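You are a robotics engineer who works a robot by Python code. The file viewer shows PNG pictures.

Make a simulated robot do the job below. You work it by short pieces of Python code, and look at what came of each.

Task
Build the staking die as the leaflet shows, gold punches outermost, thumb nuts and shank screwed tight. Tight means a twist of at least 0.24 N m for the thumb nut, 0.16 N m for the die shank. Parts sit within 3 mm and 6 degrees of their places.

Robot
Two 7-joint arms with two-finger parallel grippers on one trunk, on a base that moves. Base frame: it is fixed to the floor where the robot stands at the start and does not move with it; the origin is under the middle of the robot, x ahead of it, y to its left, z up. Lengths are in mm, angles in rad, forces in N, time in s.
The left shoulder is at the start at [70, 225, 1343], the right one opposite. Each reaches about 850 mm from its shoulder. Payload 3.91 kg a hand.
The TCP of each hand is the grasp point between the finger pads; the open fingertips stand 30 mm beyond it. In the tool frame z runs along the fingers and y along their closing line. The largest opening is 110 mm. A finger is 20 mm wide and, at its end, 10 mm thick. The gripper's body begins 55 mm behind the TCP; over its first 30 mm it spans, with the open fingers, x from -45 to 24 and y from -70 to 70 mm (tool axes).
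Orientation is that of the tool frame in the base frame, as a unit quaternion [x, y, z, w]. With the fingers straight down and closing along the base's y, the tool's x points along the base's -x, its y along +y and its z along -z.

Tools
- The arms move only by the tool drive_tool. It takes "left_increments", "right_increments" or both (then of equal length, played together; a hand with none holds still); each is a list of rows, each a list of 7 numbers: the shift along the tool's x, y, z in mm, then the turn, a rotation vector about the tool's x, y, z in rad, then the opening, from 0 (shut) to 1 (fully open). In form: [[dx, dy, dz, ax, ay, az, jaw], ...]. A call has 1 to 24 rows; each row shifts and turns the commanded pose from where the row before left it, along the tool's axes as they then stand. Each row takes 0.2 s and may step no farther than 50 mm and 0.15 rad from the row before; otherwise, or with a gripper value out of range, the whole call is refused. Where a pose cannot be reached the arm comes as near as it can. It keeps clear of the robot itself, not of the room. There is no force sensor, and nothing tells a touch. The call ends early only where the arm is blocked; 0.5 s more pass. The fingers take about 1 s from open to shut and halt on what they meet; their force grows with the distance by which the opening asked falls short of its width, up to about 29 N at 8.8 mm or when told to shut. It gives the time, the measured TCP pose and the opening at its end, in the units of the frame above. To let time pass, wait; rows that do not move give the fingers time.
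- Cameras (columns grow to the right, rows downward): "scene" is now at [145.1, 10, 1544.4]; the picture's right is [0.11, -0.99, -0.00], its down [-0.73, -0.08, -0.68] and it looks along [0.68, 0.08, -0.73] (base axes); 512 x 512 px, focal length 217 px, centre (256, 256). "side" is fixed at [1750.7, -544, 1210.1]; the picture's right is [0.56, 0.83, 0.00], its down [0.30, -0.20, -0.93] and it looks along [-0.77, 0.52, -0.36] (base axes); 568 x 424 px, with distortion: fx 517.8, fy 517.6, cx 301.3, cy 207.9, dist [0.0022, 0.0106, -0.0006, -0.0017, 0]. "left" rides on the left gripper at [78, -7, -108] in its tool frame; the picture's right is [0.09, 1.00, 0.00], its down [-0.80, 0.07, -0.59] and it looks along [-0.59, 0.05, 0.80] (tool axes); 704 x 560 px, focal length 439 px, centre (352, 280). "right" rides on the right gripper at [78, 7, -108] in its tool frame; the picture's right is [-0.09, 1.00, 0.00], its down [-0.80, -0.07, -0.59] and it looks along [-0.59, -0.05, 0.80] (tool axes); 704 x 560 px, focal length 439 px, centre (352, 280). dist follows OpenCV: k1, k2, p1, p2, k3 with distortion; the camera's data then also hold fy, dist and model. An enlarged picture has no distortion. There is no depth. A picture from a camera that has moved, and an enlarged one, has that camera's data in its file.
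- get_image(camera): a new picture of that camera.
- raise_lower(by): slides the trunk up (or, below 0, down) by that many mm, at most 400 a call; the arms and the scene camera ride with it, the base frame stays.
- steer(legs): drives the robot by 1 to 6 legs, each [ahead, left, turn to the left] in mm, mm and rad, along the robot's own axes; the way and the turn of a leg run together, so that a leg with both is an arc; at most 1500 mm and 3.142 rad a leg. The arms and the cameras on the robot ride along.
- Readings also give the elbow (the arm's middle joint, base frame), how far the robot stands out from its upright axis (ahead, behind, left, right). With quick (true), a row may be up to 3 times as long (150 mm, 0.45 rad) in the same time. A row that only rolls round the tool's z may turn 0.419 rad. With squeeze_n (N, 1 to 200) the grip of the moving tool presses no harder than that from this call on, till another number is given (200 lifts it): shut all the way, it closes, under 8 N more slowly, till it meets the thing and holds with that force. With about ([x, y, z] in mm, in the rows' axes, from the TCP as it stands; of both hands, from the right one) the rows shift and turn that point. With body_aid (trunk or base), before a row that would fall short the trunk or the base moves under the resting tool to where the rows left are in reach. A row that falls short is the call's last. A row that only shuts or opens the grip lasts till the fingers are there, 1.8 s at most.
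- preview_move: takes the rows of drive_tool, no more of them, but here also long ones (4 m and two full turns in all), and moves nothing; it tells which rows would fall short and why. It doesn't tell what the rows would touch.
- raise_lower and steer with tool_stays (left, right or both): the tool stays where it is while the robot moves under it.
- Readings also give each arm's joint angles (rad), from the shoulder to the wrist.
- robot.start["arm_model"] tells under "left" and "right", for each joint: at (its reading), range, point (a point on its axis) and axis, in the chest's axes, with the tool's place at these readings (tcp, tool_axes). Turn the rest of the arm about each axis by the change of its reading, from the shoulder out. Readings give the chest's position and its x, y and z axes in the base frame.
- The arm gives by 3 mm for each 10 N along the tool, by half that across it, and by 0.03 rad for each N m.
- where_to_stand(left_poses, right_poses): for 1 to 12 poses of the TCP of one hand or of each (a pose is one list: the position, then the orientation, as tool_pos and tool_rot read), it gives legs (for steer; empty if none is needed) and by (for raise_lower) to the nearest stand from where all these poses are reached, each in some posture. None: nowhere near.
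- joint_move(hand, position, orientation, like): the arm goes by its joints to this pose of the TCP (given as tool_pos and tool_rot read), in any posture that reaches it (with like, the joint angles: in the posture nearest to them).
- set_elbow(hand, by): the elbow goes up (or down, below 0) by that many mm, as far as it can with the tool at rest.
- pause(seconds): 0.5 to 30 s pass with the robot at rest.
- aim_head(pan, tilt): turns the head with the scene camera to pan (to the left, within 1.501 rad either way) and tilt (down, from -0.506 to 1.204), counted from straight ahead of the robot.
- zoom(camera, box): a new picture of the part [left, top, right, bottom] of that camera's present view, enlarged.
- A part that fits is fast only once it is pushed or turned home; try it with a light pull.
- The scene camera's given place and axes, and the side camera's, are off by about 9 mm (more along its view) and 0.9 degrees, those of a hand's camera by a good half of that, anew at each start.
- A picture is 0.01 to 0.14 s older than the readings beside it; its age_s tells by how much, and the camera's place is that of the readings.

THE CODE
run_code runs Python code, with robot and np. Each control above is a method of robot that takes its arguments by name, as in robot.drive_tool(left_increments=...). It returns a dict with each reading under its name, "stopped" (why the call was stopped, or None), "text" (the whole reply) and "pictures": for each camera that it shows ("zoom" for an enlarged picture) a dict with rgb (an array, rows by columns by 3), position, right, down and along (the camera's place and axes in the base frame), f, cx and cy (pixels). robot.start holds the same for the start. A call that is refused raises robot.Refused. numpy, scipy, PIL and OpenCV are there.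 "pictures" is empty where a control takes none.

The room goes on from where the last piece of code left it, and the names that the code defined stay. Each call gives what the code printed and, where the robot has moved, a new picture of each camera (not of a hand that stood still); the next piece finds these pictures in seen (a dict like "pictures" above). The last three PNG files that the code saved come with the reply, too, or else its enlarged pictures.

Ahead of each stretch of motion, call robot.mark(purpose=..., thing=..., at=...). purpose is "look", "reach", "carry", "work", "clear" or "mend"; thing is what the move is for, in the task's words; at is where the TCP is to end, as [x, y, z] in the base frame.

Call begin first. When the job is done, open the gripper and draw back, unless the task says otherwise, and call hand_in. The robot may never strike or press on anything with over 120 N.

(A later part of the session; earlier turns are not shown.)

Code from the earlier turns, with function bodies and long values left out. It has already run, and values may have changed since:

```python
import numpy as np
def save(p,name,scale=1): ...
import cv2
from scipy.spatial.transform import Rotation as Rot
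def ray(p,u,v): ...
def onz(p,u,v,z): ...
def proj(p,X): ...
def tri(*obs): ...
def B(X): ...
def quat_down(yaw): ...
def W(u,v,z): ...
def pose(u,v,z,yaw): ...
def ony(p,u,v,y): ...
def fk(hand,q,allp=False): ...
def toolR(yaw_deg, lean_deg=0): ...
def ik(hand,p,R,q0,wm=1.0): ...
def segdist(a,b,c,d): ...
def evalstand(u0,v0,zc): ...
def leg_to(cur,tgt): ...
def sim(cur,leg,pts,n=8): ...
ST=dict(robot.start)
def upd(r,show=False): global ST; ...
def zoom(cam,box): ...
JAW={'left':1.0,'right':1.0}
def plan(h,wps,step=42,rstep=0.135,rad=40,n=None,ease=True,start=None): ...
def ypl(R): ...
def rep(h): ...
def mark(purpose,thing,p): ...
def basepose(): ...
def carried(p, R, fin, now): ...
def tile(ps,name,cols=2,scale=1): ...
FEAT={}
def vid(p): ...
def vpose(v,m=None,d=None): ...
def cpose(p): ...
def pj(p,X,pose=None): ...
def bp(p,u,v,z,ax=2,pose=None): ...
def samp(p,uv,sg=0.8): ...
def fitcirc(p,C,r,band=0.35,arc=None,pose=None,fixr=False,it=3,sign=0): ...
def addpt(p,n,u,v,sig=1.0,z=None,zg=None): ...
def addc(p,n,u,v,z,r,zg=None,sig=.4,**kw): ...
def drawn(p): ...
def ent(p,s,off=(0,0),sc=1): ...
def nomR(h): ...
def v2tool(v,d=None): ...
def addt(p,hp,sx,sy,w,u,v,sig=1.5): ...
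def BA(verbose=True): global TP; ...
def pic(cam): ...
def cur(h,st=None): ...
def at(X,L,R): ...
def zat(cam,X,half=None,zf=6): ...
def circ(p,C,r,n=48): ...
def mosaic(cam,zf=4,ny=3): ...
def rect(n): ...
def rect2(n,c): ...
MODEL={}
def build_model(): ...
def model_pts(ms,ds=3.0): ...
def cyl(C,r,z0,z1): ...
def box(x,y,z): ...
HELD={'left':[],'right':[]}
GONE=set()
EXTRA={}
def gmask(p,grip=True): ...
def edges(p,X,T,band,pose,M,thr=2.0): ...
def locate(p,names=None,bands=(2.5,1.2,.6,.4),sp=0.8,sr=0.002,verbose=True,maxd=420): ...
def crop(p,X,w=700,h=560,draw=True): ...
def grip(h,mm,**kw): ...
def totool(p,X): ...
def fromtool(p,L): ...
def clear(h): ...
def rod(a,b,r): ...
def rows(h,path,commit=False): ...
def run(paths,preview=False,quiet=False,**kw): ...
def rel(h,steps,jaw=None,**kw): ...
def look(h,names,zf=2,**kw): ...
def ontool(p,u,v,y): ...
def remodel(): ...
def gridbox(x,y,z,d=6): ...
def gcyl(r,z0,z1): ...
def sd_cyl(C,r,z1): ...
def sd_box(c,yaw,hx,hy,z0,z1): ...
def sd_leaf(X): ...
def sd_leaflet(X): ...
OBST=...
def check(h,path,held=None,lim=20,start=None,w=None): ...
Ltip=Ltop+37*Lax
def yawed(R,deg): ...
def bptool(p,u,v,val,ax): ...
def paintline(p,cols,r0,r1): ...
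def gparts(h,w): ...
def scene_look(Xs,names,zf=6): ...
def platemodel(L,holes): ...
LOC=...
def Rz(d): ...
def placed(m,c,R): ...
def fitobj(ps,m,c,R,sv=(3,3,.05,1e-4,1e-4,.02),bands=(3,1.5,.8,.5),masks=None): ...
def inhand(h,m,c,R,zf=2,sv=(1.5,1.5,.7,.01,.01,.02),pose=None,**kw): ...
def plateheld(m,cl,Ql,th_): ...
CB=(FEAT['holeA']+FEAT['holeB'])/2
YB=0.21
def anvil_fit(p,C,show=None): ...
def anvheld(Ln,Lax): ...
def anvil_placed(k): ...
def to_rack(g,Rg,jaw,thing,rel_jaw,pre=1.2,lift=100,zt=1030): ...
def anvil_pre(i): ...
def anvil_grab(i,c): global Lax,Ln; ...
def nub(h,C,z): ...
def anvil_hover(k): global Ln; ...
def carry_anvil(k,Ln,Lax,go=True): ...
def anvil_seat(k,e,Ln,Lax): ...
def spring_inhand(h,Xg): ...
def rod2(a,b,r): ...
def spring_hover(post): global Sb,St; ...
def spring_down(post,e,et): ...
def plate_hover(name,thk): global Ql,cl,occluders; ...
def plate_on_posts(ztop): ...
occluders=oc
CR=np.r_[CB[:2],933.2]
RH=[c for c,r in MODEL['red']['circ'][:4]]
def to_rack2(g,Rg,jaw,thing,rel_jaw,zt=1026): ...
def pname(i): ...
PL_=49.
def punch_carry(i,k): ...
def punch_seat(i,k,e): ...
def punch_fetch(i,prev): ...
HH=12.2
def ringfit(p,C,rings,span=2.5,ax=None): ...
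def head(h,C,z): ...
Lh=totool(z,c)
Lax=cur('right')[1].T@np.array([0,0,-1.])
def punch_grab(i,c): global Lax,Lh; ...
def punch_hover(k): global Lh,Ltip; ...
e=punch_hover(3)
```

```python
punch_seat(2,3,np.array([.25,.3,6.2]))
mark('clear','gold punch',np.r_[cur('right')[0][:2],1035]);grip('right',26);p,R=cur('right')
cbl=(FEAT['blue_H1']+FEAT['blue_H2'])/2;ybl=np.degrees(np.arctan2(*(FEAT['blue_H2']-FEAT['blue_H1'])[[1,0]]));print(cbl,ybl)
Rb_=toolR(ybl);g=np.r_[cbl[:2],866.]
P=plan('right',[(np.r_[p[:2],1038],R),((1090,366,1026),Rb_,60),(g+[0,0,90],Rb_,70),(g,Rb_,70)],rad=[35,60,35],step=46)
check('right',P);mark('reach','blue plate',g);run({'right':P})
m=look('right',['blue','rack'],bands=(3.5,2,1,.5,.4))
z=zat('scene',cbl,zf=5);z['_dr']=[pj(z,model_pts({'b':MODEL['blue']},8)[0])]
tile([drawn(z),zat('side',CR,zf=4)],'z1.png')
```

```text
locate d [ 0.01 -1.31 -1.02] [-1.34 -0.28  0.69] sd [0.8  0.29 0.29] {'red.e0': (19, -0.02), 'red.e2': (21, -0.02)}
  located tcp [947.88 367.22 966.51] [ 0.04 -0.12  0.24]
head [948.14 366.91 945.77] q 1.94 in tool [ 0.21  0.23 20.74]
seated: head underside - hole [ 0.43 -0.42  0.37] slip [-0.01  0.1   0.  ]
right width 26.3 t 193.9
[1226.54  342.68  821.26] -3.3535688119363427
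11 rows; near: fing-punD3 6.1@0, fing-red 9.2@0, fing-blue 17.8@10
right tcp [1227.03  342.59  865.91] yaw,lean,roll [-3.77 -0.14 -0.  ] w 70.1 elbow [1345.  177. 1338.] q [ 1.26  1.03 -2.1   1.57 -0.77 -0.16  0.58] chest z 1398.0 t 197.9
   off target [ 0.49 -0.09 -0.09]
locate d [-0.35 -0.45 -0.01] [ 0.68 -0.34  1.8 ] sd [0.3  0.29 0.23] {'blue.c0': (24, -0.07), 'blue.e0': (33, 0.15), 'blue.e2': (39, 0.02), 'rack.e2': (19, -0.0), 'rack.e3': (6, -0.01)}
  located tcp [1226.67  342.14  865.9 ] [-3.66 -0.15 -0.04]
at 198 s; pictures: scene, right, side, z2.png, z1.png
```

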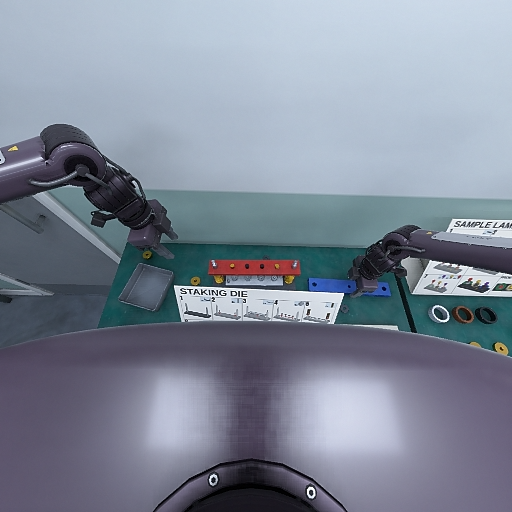

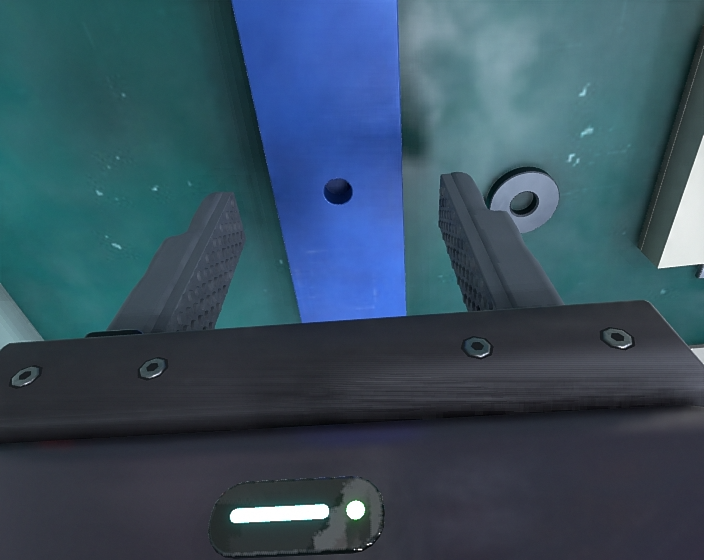

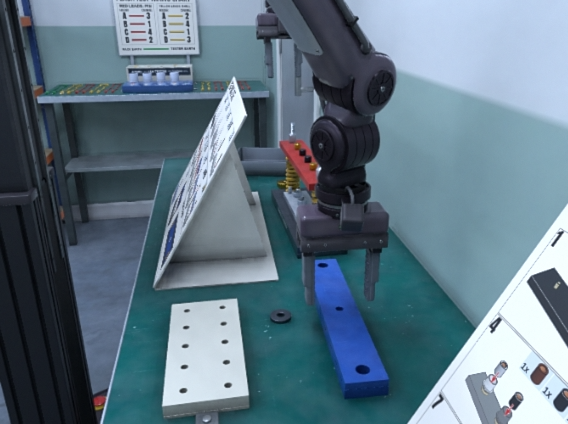

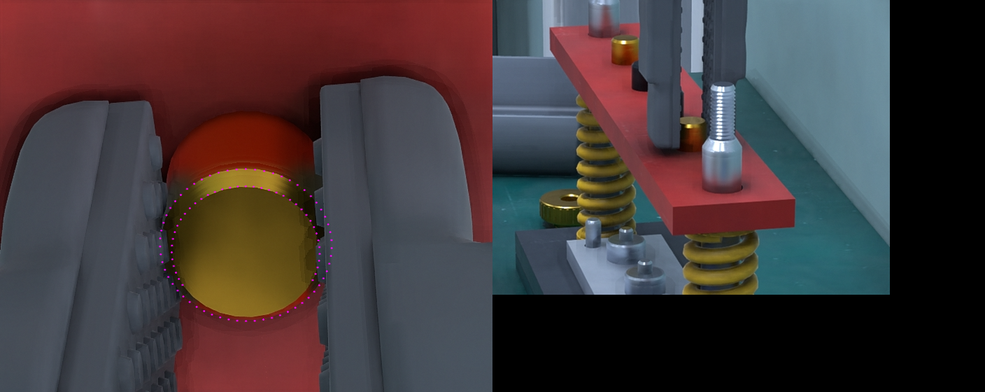

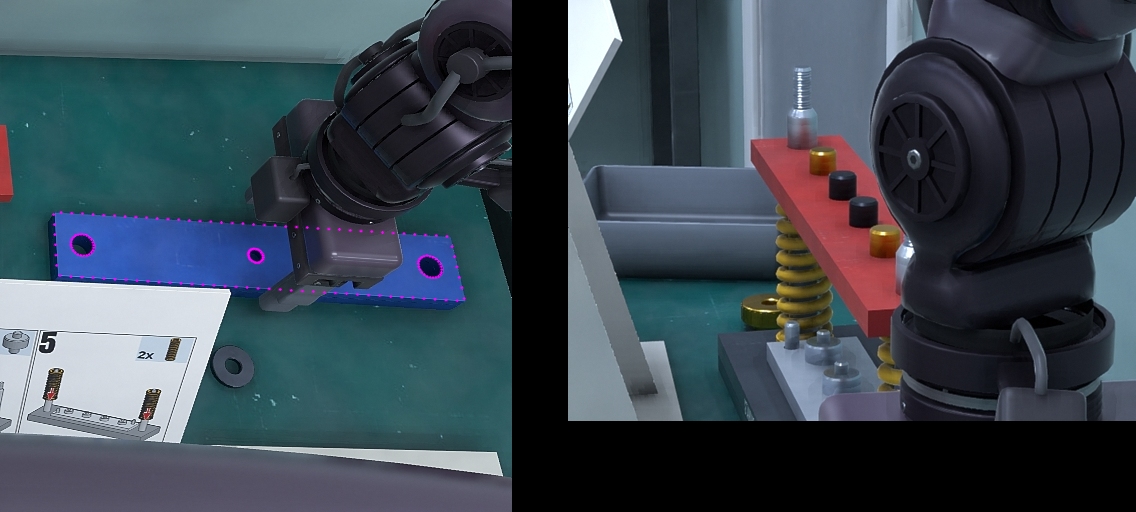

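```python
import inspect
print(cur('right')); print(cur('left'))
print(list(OBST.keys()), list(MODEL.keys()), list(EXTRA.keys()), HELD)
print(JAW)
```

```text
(array([1226.67,  342.14,  865.9 ]), array([[ 1.  , -0.06,  0.  ],
       [-0.06, -1.  ,  0.  ],
       [ 0.  , -0.  , -1.  ]]))
(array([ 645.67,  366.35, 1086.99]), array([[-0.98, -0.  ,  0.21],
       [-0.  ,  1.  ,  0.  ],
       [-0.21,  0.  , -0.98]]))
['wall', 'table', 'leaflet', 'base', 'rack', 'tray', 'blue', 'dowA', 'shank', 'leaf2', 'postA', 'postB', 'nut1', 'wash1', 'nut2', 'wash2', 'dowB', 'die', 'anvD0', 'anvD1', 'anvD2', 'anvD3', 'sprB', 'sprA', 'red', 'punD0', 'punD1', 'punD2', 'punD3'] ['rack', 'base', 'blue', 'posts', 'die', 'nut1', 'red'] ['punD0', 'punD1', 'punD2', 'dowA', 'dowB', 'anvD0', 'anvD1', 'anvD2', 'anvD3', 'sprB', 'sprA', 'red', 'punD3'] {'left': [], 'right': []}
{'left': 0.45454545454545453, 'right': 0.6363636363636364}
at 198 s; pictures: none, as the robot has not moved
```

```python
a=pic('scene');b=pic('side');c=pic('right');d=pic('left')
tile([a,b],'z1.png',cols=2);tile([c,d],'z2.png',cols=2)
print(LOC['blue'])
```

```text
{'poly': [array([-148.,  -25.,    0.]), array([148., -25.,   0.]), array([148.,  25.,   0.]), array([-148.,   25.,    0.])], 'circ': [(array([0., 0., 0.]), 5.4), (array([-127.8,    0. ,    0. ]), 8.45), (array([127.8,   0. ,   0. ]), 8.45)]}
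at 198 s; pictures: z1.png, z2.png
```

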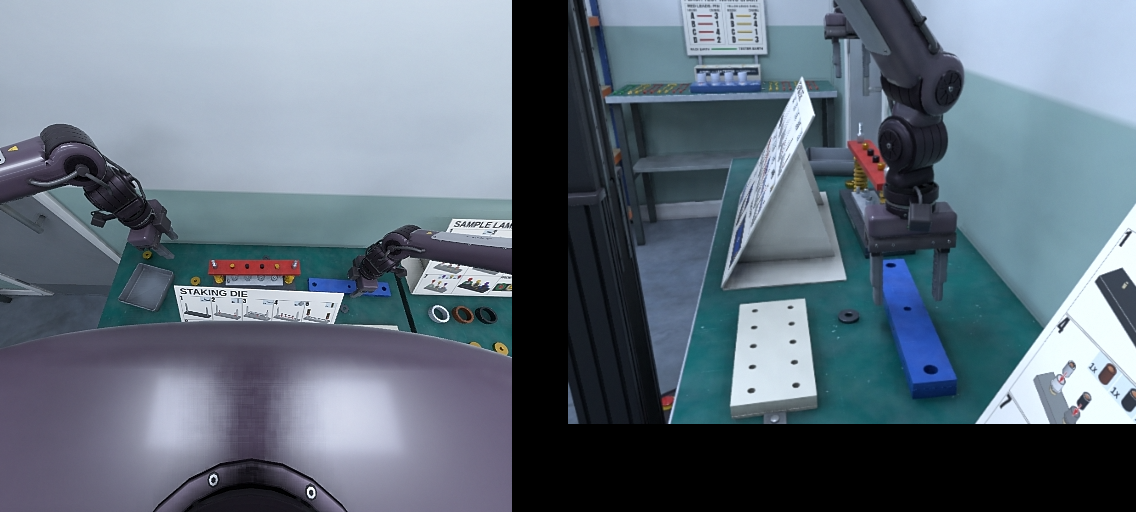

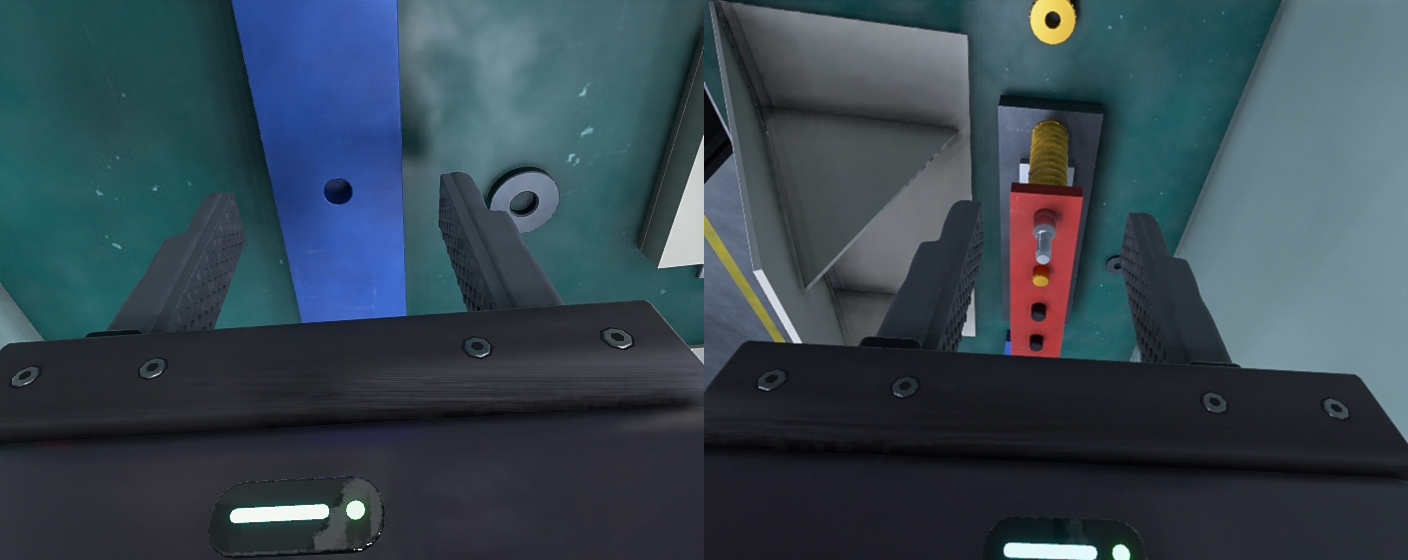

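```python
Rb_=toolR(ybl)
g=np.array([cbl[0],cbl[1],833.5])
path=plan('right',[(g,Rb_,62)],step=18);check('right',path,lim=12)
mark('reach','blue plate',g)
run({'right':path})
mp=look('right',['blue'])
tile([drawn(mp)],'z1.png',cols=1,scale=.6)
print(cur('right')[0]-g)
```

```text
2 rows; near: fing-table 3.8@1, fing-blue 6.0@1
right tcp [1225.69  341.97  832.96] yaw,lean,roll [-3.17 -0.03 -0.04] w 62.1 elbow [1335.  188. 1319.] q [ 1.18  0.96 -2.1   1.47 -0.7  -0.14  0.56] chest z 1398.0 t 198.8
   off target [-0.85 -0.71 -0.54]
locate d [ 0.26 -0.11 -0.23] [-0.14 -0.48  0.58] sd [0.3  0.26 0.29] {'blue.c0': (24, -0.01), 'blue.e0': (28, 0.02), 'blue.e2': (24, 0.0)}
  located tcp [1225.96  341.86  832.73] [-3.14 -0.06 -0.03]
[-0.58 -0.82 -0.77]
at 199 s; pictures: scene, right, side, z1.png
```

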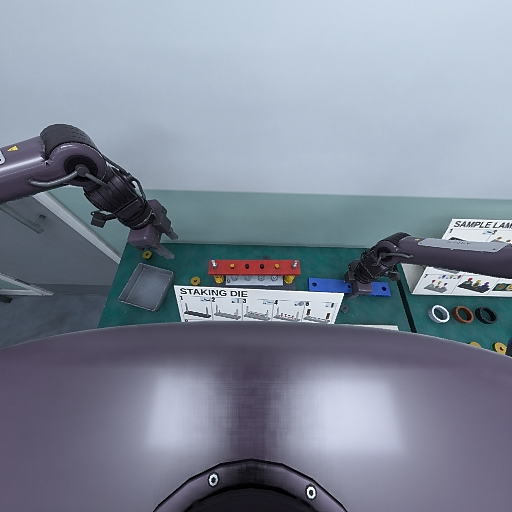

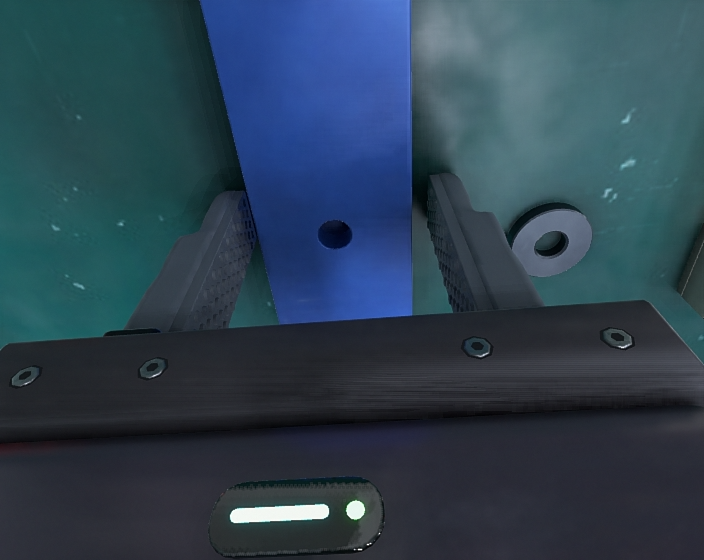

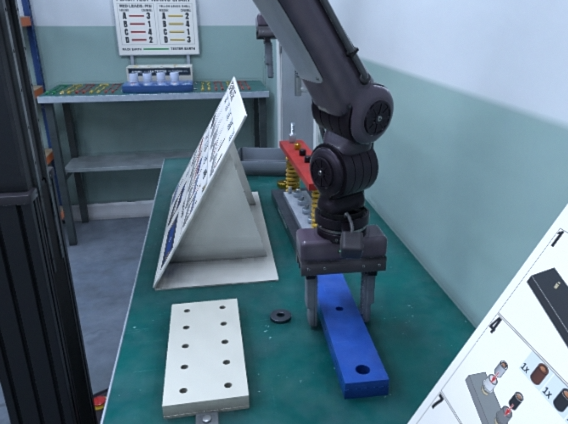

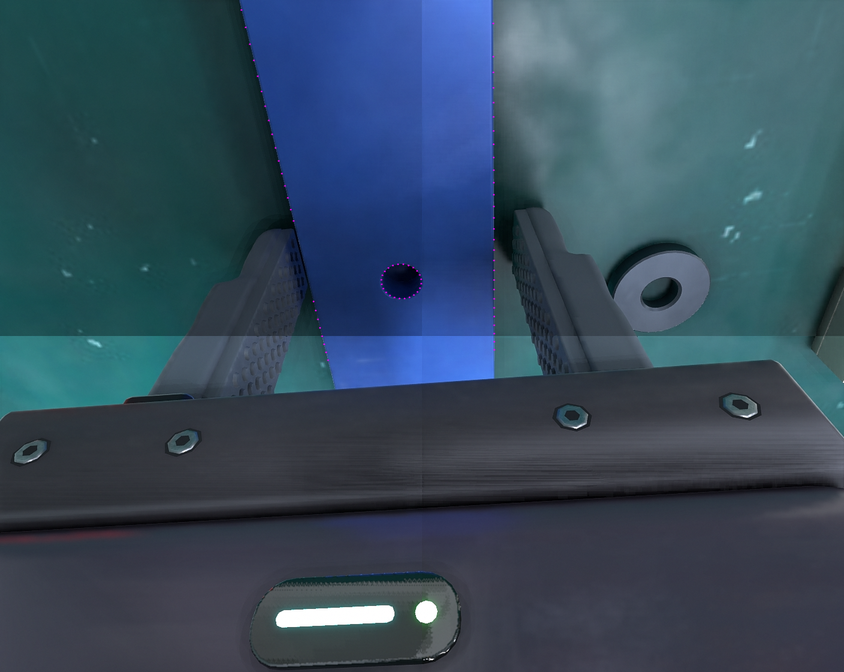

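```python
W2,r_,e_=fitcirc(mp,np.array([1201.3,265.5,804.9]),15,band=.12);print('wash2',W2,r_,e_)
W2i,r_,e_=fitcirc(mp,W2,5.6,band=.25);print('wash2 hole',W2i,r_,e_)
grip('right',0)
cl,Ql,mp=inhand('right',LOC['blue'],(0.5,-0.8,11.5),np.diag([1,-1,-1.]))
tile([drawn(mp)],'z1.png',cols=1,scale=.6)
```

```text
wash2 [1200.53  265.2   804.9 ] 14.569474404196225 0.08855925243382531
wash2 hole [1201.16  265.66  804.9 ] 5.558513867082316 0.07565553279935558
right width 49.8 t 200.0
   right {'c0': (24, -0.01), 'e0': (16, 0.05), 'e2': (20, 0.01)}
fit [1226.39  342.5   821.03] rot xyz deg [-0.2   0.41 -3.4 ] sd [0.23 0.1  0.34] [0.53 0.42 0.14]
in hand [-0.44  0.01 12.03] rot [-0.13 -0.21  0.12]
at 200 s; pictures: scene, right, side, z1.png
```

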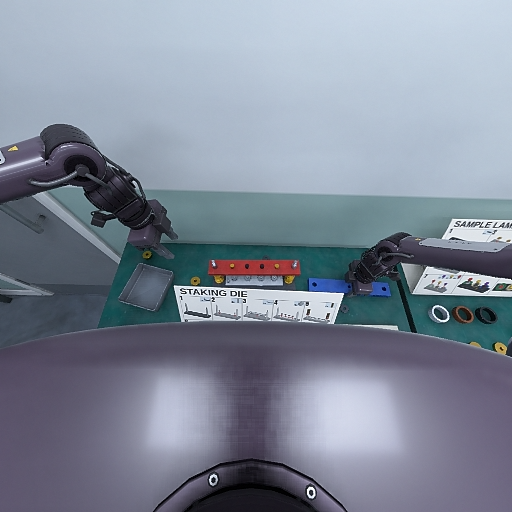

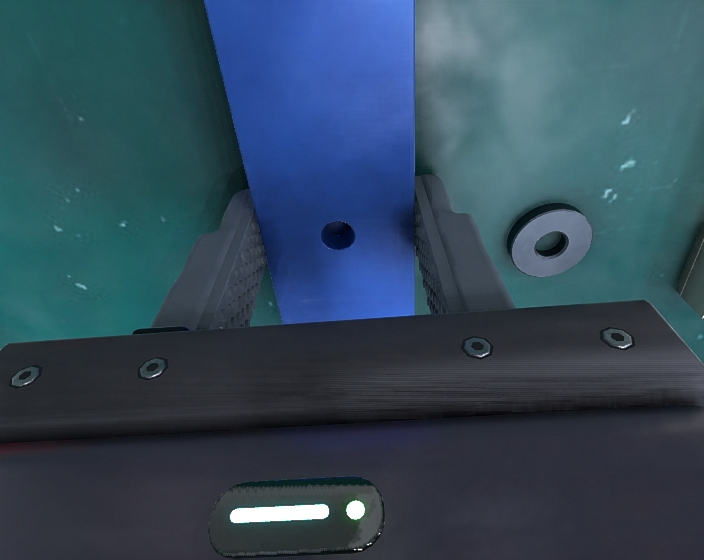

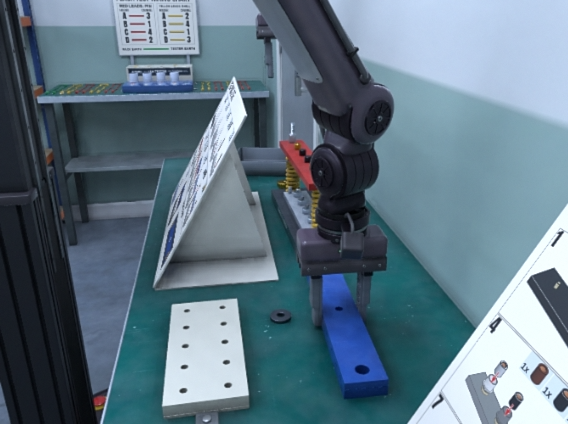

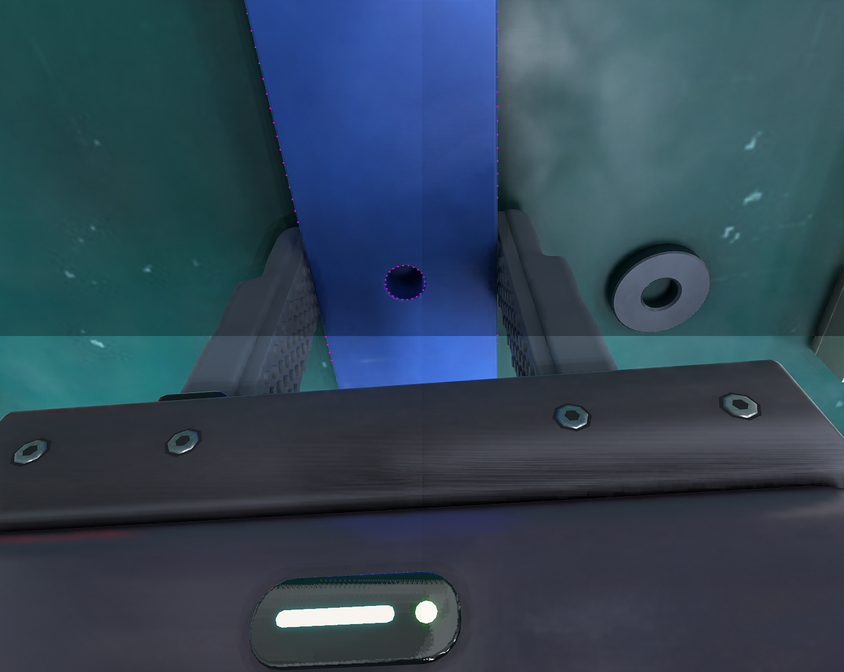

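```python
HELD['right']=[plateheld(LOC['blue'],cl,Ql,21.6)]
OB_blue=OBST.pop('blue');MODEL.pop('blue')
Rr=Rz(YB)@np.diag([1,-1,-1.])
print(Rr, toolR(YB))
ctop=np.array([(FEAT['postA'][0]+FEAT['postB'][0])/2,(FEAT['postA'][1]+FEAT['postB'][1])/2,975.4+7+21.6])
print(ctop,CB,CR)
th_=ctop-Rr@cl
t,R=cur('right')
path=plan('right',[(t+[0,2,50],None,0),(np.array([1195,360,1032]),Rr,0),(np.array([th_[0]+10,th_[1],1032]),Rr,0),(th_,Rr,0)],rad=[30,55,14],step=40)
for p_,_,_ in path: print(p_)
check('right',path,held=HELD['right'][0],w=50,lim=30)
run({'right':path},preview=True);
```

```text
[[ 1.  0.  0.]
 [ 0. -1.  0.]
 [ 0.  0. -1.]] [[ 1.  0.  0.]
 [ 0. -1.  0.]
 [ 0.  0. -1.]]
[ 875.48  367.13 1004.  ] [875.73 366.96 820.94] [875.73 366.96 933.2 ]
[1226.87  343.36  854.77]
[1224.14  345.75  894.06]
[1216.28  349.65  932.57]
[1208.05  353.65  971.  ]
[1194.46  357.59 1007.55]
[1162.6   360.48 1029.28]
[1123.34  361.66 1032.  ]
[1083.85  362.57 1032.  ]
[1044.35  363.48 1032.  ]
[1004.86  364.39 1032.  ]
[ 965.37  365.31 1032.  ]
[ 925.87  366.22 1032.  ]
[ 886.74  367.09 1029.9 ]
[ 875.92  367.14 1016.03]
14 rows; near: held-table 6.0@0, held-postB 6.4@13, held-postA 7.4@13, fing-table 10.7@0
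14 rows: every row is in reach
at 200 s; pictures: scene, side
```

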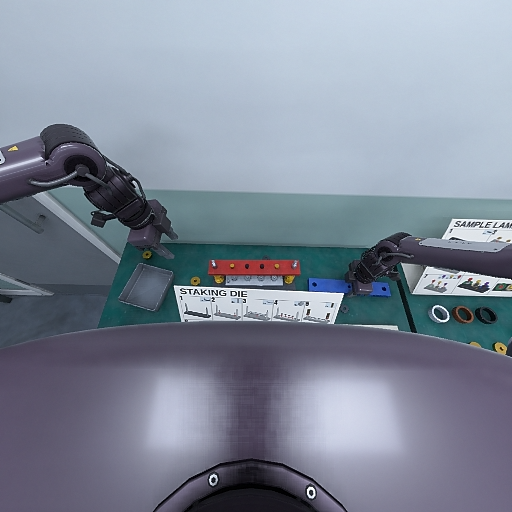

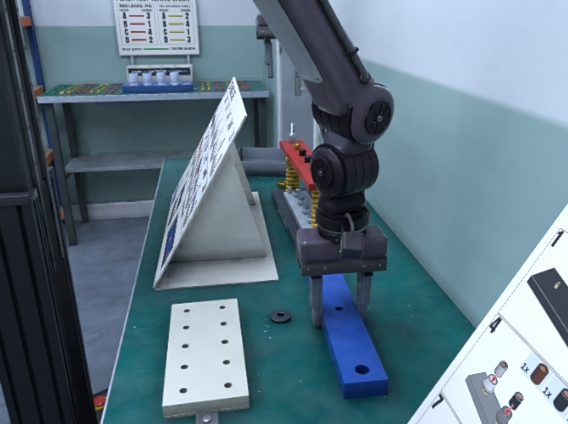

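```python
mark('carry','blue plate',th_)
run({'right':path})
c1_,Q1,c2,Q2=plate_hover('blue',21.6)
```

```text
right tcp [ 875.    367.63 1016.44] yaw,lean,roll [0.2  0.1  0.01] w 49.8 elbow [1143.  318. 1375.] q [ 1.53  0.22 -1.89  1.66 -1.25 -0.07  1.43] chest z 1391.3 t 203.4
   off target [-0.92  0.49  0.4 ]
   right {'e0': (16, 0.02), 'e2': (20, -0.0)}
fit [ 874.54  367.57 1004.26] rot xyz deg [-0.15  0.35  0.21] sd [1.5  0.13 0.36] [0.57 0.47 0.19]
in hand [-0.45  0.06 12.18] rot [-0.15 -0.25 -0.01]
Traceback (most recent call last):
  File "code88", line 3, in <module>
    c1_,Q1,c2,Q2=plate_hover('blue',21.6)
                 ~~~~~~~~~~~^^^^^^^^^^^^^
  File "code71", line 10, in plate_hover
    cl,Ql,mp=inhand('right',LOC[name],cl,Ql);locate(mp,['base','die'],bands=(3.5,2,1,.5,.4))
                                             ~~~~~~^^^^^^^^^^^^^^^^^^^^^^^^^^^^^^^^^^^^^^^^^
  File "code21", line 72, in locate
    sg=np.sqrt(0.5**2+(0.1*p['f']/dep)**2);c=max(band/2.5,.15)*p['f']/dep
                       ~~~~~~~~~~^~~~
TypeError: unsupported operand type(s) for /: 'float' and 'NoneType'
at 203 s; pictures: scene, right, side, 837_zoom.png, 838_zoom.png, 839_zoom.png
```

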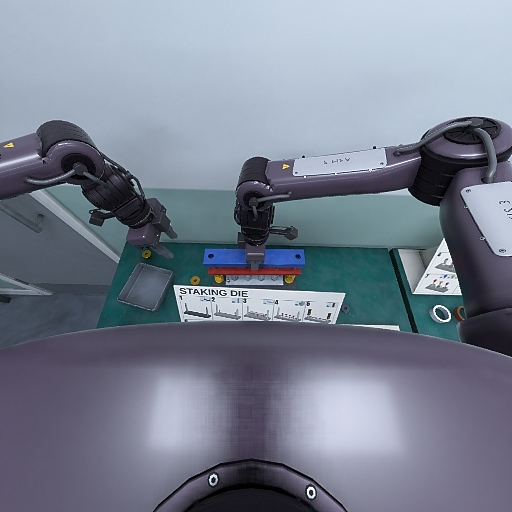

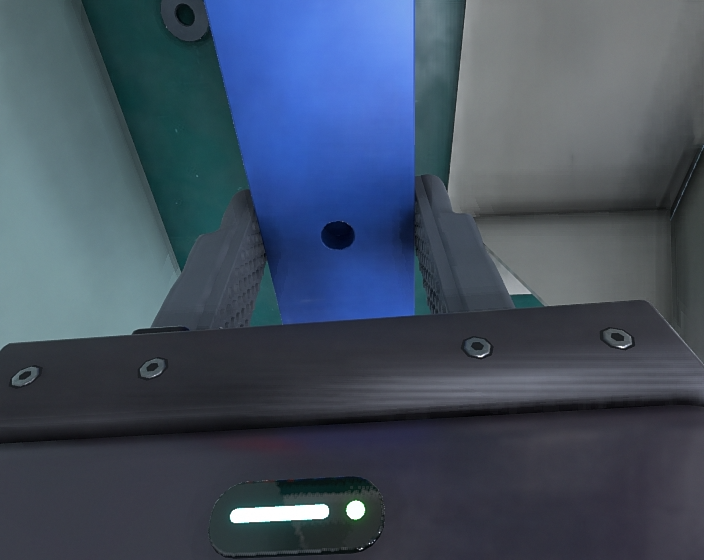

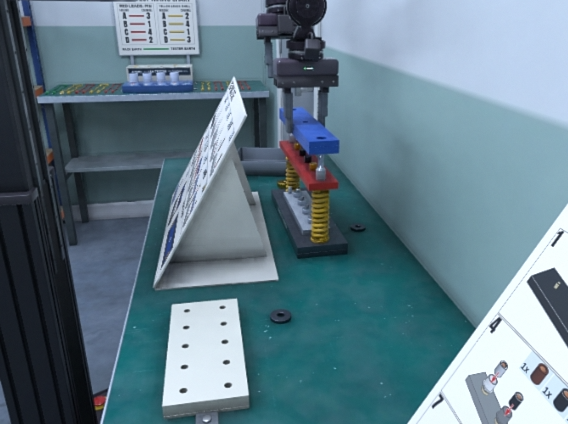

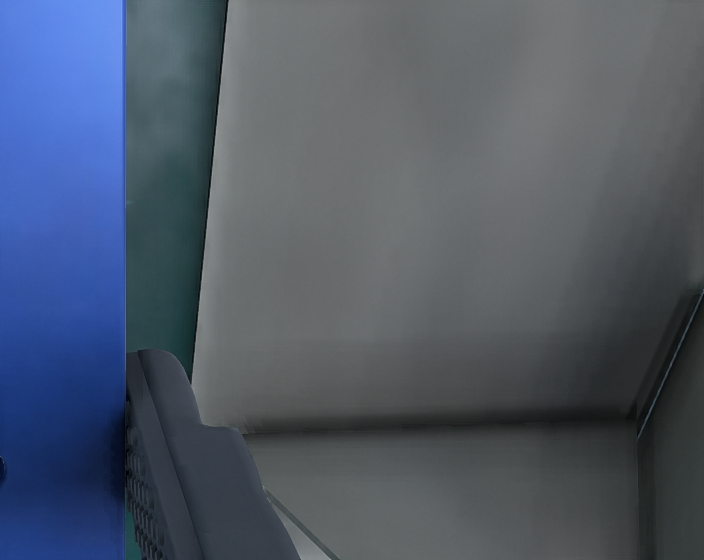

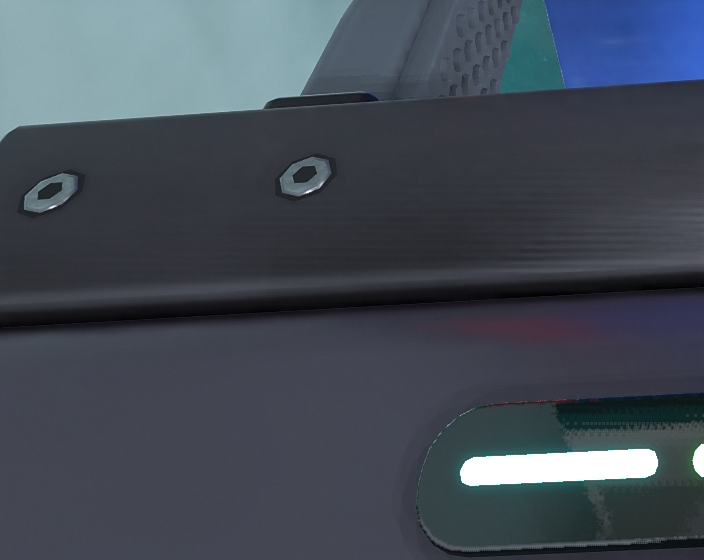

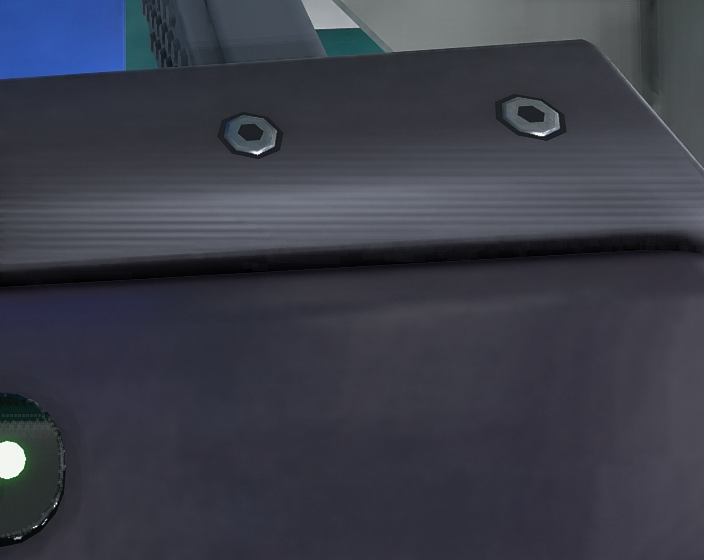

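```python
def plate_ext(name):
    global occluders
    t,R=cur('right');c1_,Q1=t+R@cl,R@Ql;print('reading: centre',c1_-CB,'rot',np.degrees(Rot.from_matrix(Q1).as_euler('xyz')))
    za=zat('scene',c1_,zf=4);zb=zat('side',c1_,zf=4);zl=zat('left',FEAT['postA'],zf=3)
    keep={k:EXTRA.pop(k) for k in list(EXTRA)}
    oc=occluders
    try:
        EXTRA['tmp2']=t+np.vstack([box((-45,24),(-56,56),(-305,-55))])@R.T;EXTRA['tmp3']=t+box((-12,12),(-40,40),(-55,30))@R.T
        EXTRA['tmp']=t+HELD['right'][0]@R.T;locate(za,['red'],maxd=2000,bands=(2,1,.7));del EXTRA['tmp'];za['_dr']=[]
        occluders=lambda:list(EXTRA.values())
        c2,Q2=fitobj([za,zb],LOC[name],c1_,Q1,sv=(2,2,1.5,.005,.005,.01));print('scene+side: centre',c2-CB)
    finally:
        occluders=oc;EXTRA.clear();EXTRA.update(keep)
    tile([drawn(za),drawn(zb),zl],'z1.png',cols=3);return c1_,Q1,c2,Q2
c1_,Q1,c2,Q2=plate_ext('blue')
```

```text
reading: centre [ -1.19   0.6  183.32] rot [-0.15  0.35  0.21]
locate d [-0.18 -0.29  0.08] [-1.    0.67  0.52] sd [0.7  0.68 0.6 ] {'red.c0': (7, 0.17), 'red.c1': (8, 0.23), 'red.c2': (7, -0.21), 'red.c3': (6, 0.22), 'red.e0': (74, -1.02), 'red.e1': (7, 0.09), 'red.e3': (7, 0.07)}
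   scene {'c1': (24, 0.12), 'c2': (24, 0.19), 'e0': (89, -0.71), 'e1': (16, 0.06), 'e2': (66, 0.69), 'e3': (16, 0.46)}
   side {'c2': (24, 0.17), 'e0': (36, 0.07), 'e1': (16, 0.0), 'e2': (25, 0.01)}
fit [ 873.62  367.19 1003.63] rot xyz deg [-0.11 -0.01  0.45] sd [0.2  0.21 0.18] [0.2  0.07 0.09]
scene+side: centre [ -2.12   0.23 182.7 ]
at 203 s; pictures: none, as the robot has not moved
```

```python
dz=976.0-1003.8
mark('carry','blue plate',cur('right')[0]+[1.4,-0.2,dz])
rel('right',[(1.4,-0.2,-4),(1.4,-0.2,-12),(1.4,-0.2,-21),(1.4,-0.2,dz)])
plate_on_posts(976.0)
```

```text
right tcp [876.27 367.37 989.35] yaw,lean,roll [0.32 0.11 0.06] w 49.8 elbow [1144.  314. 1356.] q [ 1.48  0.21 -1.92  1.62 -1.2  -0.11  1.4 ] chest z 1391.2 t 205.2
   off target [-0.13 -0.06  0.71]
left postA hole - post [0.54 0.38] r 8.55 4.73 e 0.05 0.11
side postB hole - post [-0.67  0.4 ] r 8.4 4.88 e 0.13 0.15
scene postA hole - post [ 0.61 -0.05] r 8.4 3.99 e 0.12 0.12
scene postB hole - post [ 0.52 -0.11] r 8.4 4.01 e 0.11 0.14
at 205 s; pictures: scene, right, side, z1.png
```

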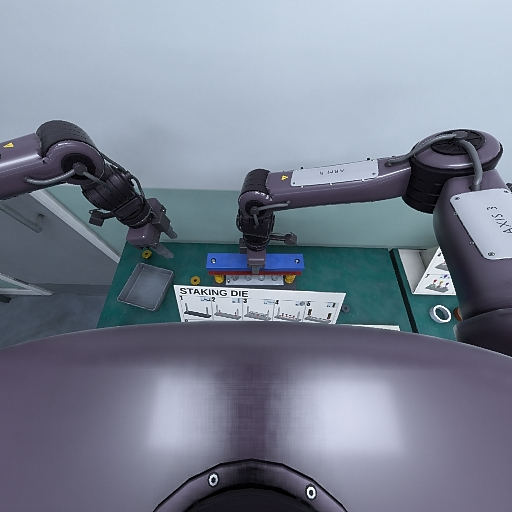

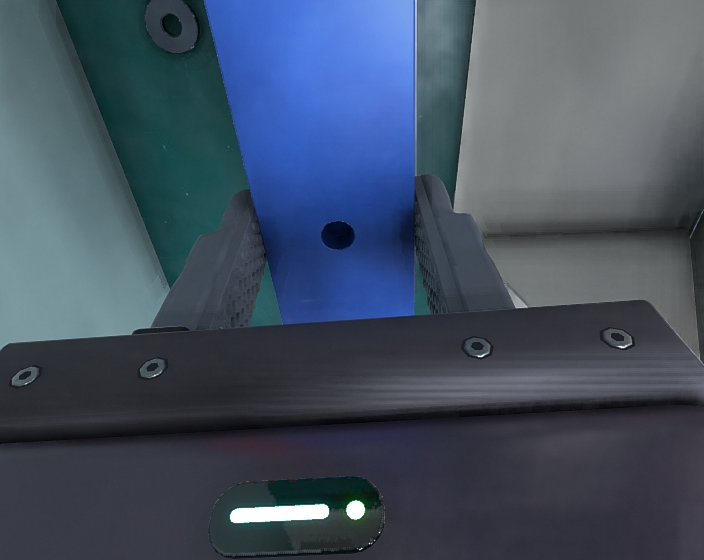

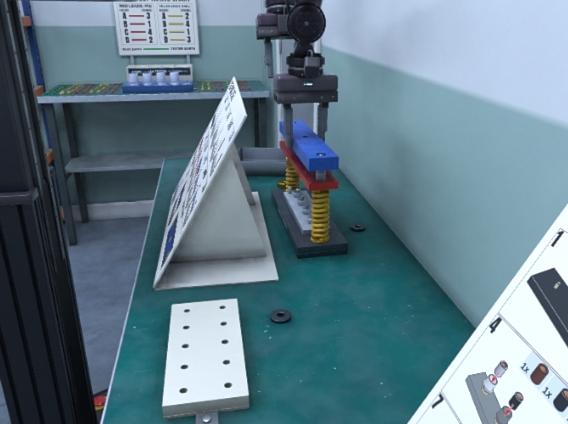

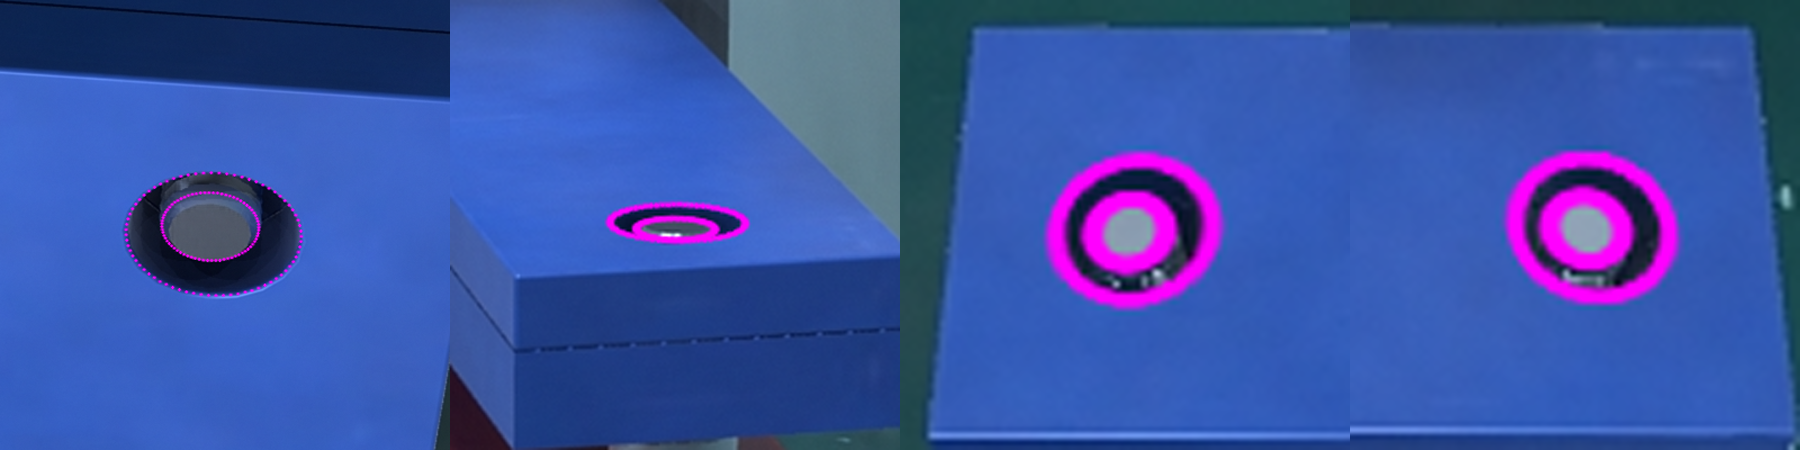

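```python
t0=cur('right')[0]
mark('carry','blue plate',t0+[-.55,-.3,-22.5])
rel('right',[(-.55,-.3,-3),(-.55,-.3,-8),(-.55,-.3,-13),(-.55,-.3,-17),(-.55,-.3,-21),(-.55,-.3,-24)])
c1_,Q1,c2,Q2=None,None,None,None
t,R=cur('right');print('plate top by reading',t+R@cl)
zb=zat('side',np.r_[FEAT['postB'][:2],945],zf=6);zl=zat('left',np.r_[FEAT['postA'][:2],950],zf=4)
tile([zb,zl],'z1.png',cols=2)
```

```text
right tcp [875.8  366.77 966.77] yaw,lean,roll [0.3  0.05 0.04] w 49.8 elbow [1139.  311. 1347.] q [ 1.44  0.2  -1.94  1.58 -1.17 -0.13  1.37] chest z 1391.9 t 206.8
   off target [ 0.08 -0.31  1.42]
plate top by reading [875.35 366.69 954.59]
at 207 s; pictures: scene, right, side, z1.png
```

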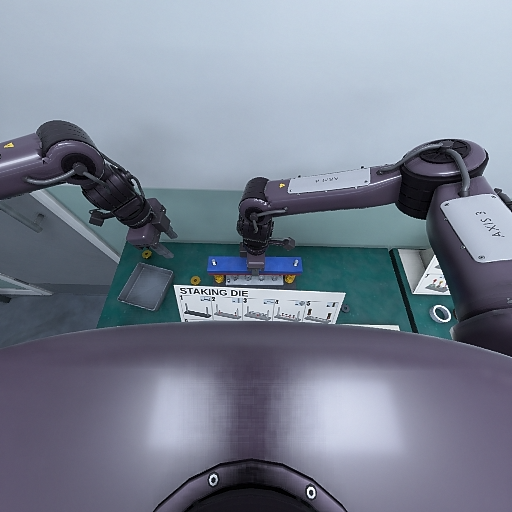

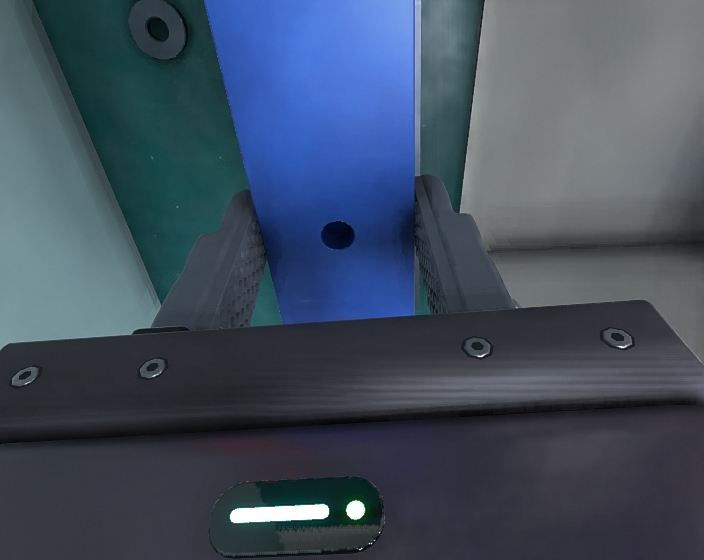

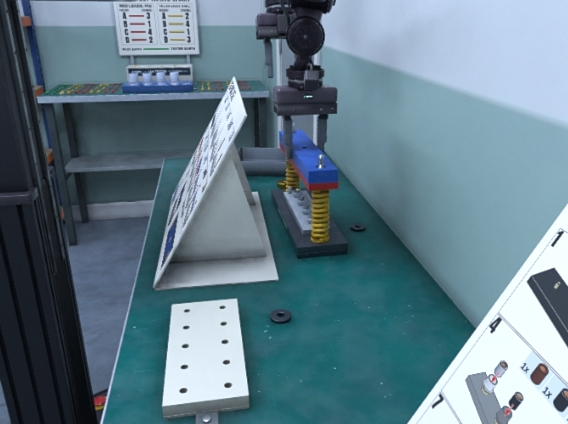

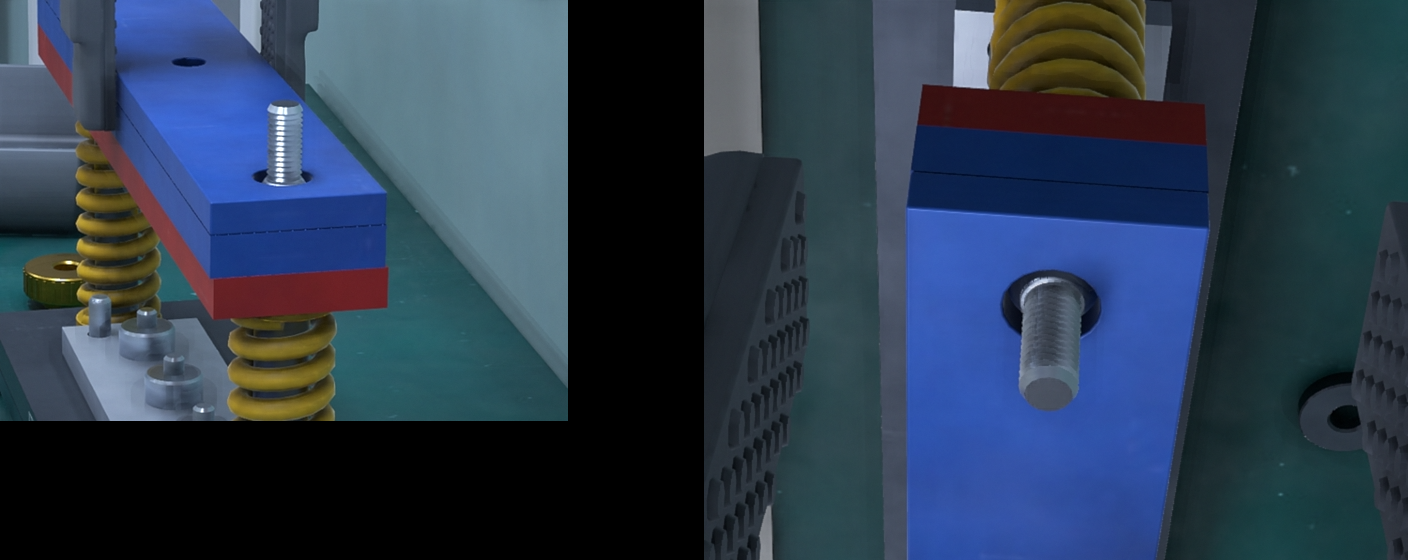

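```python
mp=mosaic('right',2,2)
W1,r_,e_=fitcirc(mp,np.array([924.0,463.1,804.9]),14.7,band=.15);print('wash1',W1,r_,e_)
W1i,r_,e_=fitcirc(mp,W1,5.6,band=.3);print('wash1 hole',W1i,r_,e_)
pts=np.array([[u,538-0.0175*(u-577),799.7] for u in np.arange(760,960,8.)]);mp['_dr'].append(pj(mp,pts))
tile([drawn(mp)],'z1.png',cols=1,scale=.8)
```

```text
wash1 [923.76 462.74 804.9 ] 14.781251878603133 0.11145403006431771
wash1 hole [923.64 462.36 804.9 ] 5.721422386196797 0.11466224947441425
at 207 s; pictures: z1.png
```

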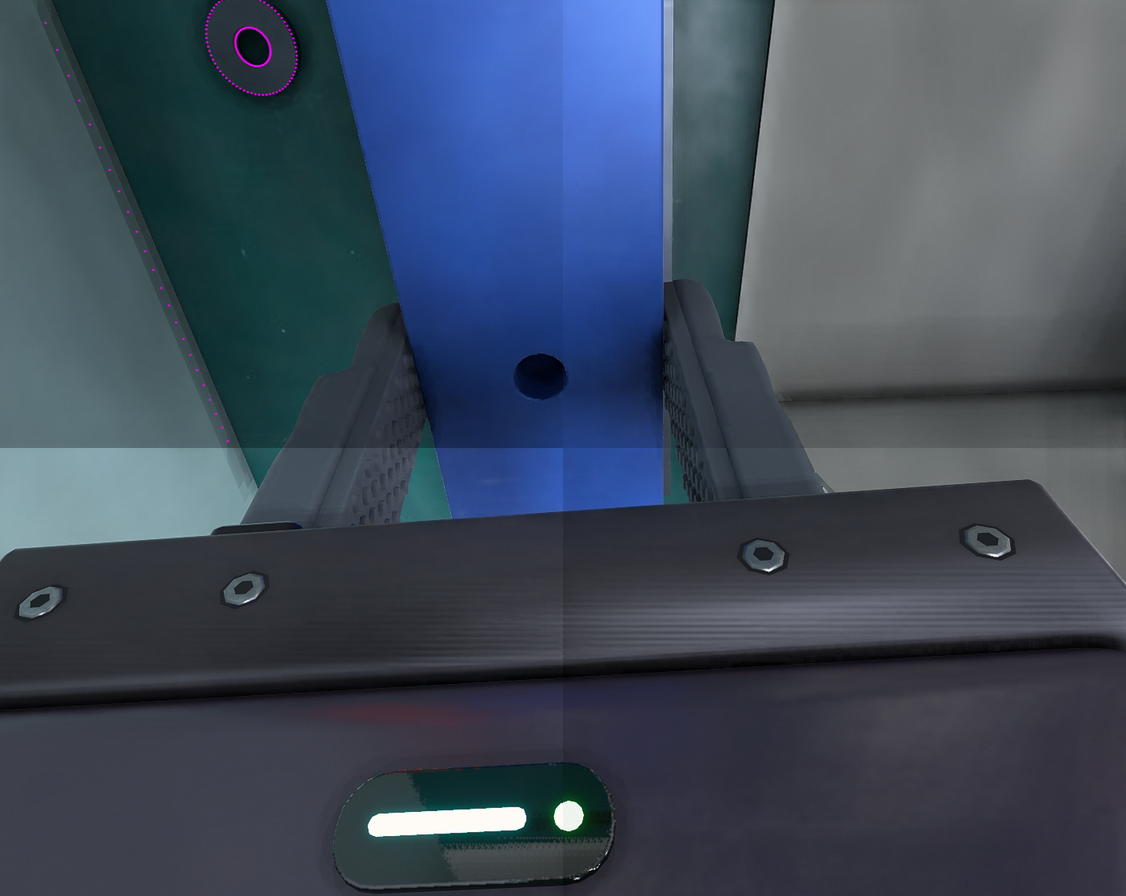

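```python
mark('clear','blue plate',cur('right')[0])
grip('right',64)
HELD['right']=[]
t,R=cur('right');print(t)
zb=zat('side',np.r_[CB[:2],950]+[40,0,0],zf=4);za=zat('scene',np.r_[CB[:2],950],zf=4);zl=zat('left',np.r_[FEAT['postA'][:2],950],zf=3)
keep={k:EXTRA.pop(k) for k in list(EXTRA)};oc=occluders
try:
    EXTRA['tmp2']=t+np.vstack([box((-45,24),(-56,56),(-305,-55))])@R.T;EXTRA['tmp3']=t+box((-12,12),(-48,48),(-55,30))@R.T
    occluders=lambda:list(EXTRA.values())
    c2,Q2=fitobj([zb],LOC['blue'],np.r_[CB[:2],954.8],Rz(YB),sv=(.3,.5,1.5,.003,.003,.003))
    c3,Q3=fitobj([zl],LOC['blue'],np.r_[CB[:2],954.8],Rz(YB),sv=(2,2,1.5,.003,.003,.003))
finally:
    occluders=oc;EXTRA.clear();EXTRA.update(keep)
tile([drawn(zb),drawn(zl)],'z1.png',cols=2)
```

```text
right width 64.1 t 207.5
[876.41 367.21 965.96]
   side {'c2': (23, 0.2), 'e0': (23, -0.01), 'e1': (16, 0.01), 'e2': (23, 0.01)}
fit [875.71 366.72 954.95] rot xyz deg [-0.   -0.01  0.15] sd [0.3  0.29 0.4 ] [0.15 0.15 0.13]
   left {'c1': (23, -0.11), 'e0': (37, 0.01), 'e2': (37, 0.0), 'e3': (16, 0.03)}
fit [876.45 366.16 954.46] rot xyz deg [-0.01  0.02  0.2 ] sd [0.48 0.17 0.57] [0.16 0.16 0.09]
at 208 s; pictures: scene, right, side, z1.png
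```

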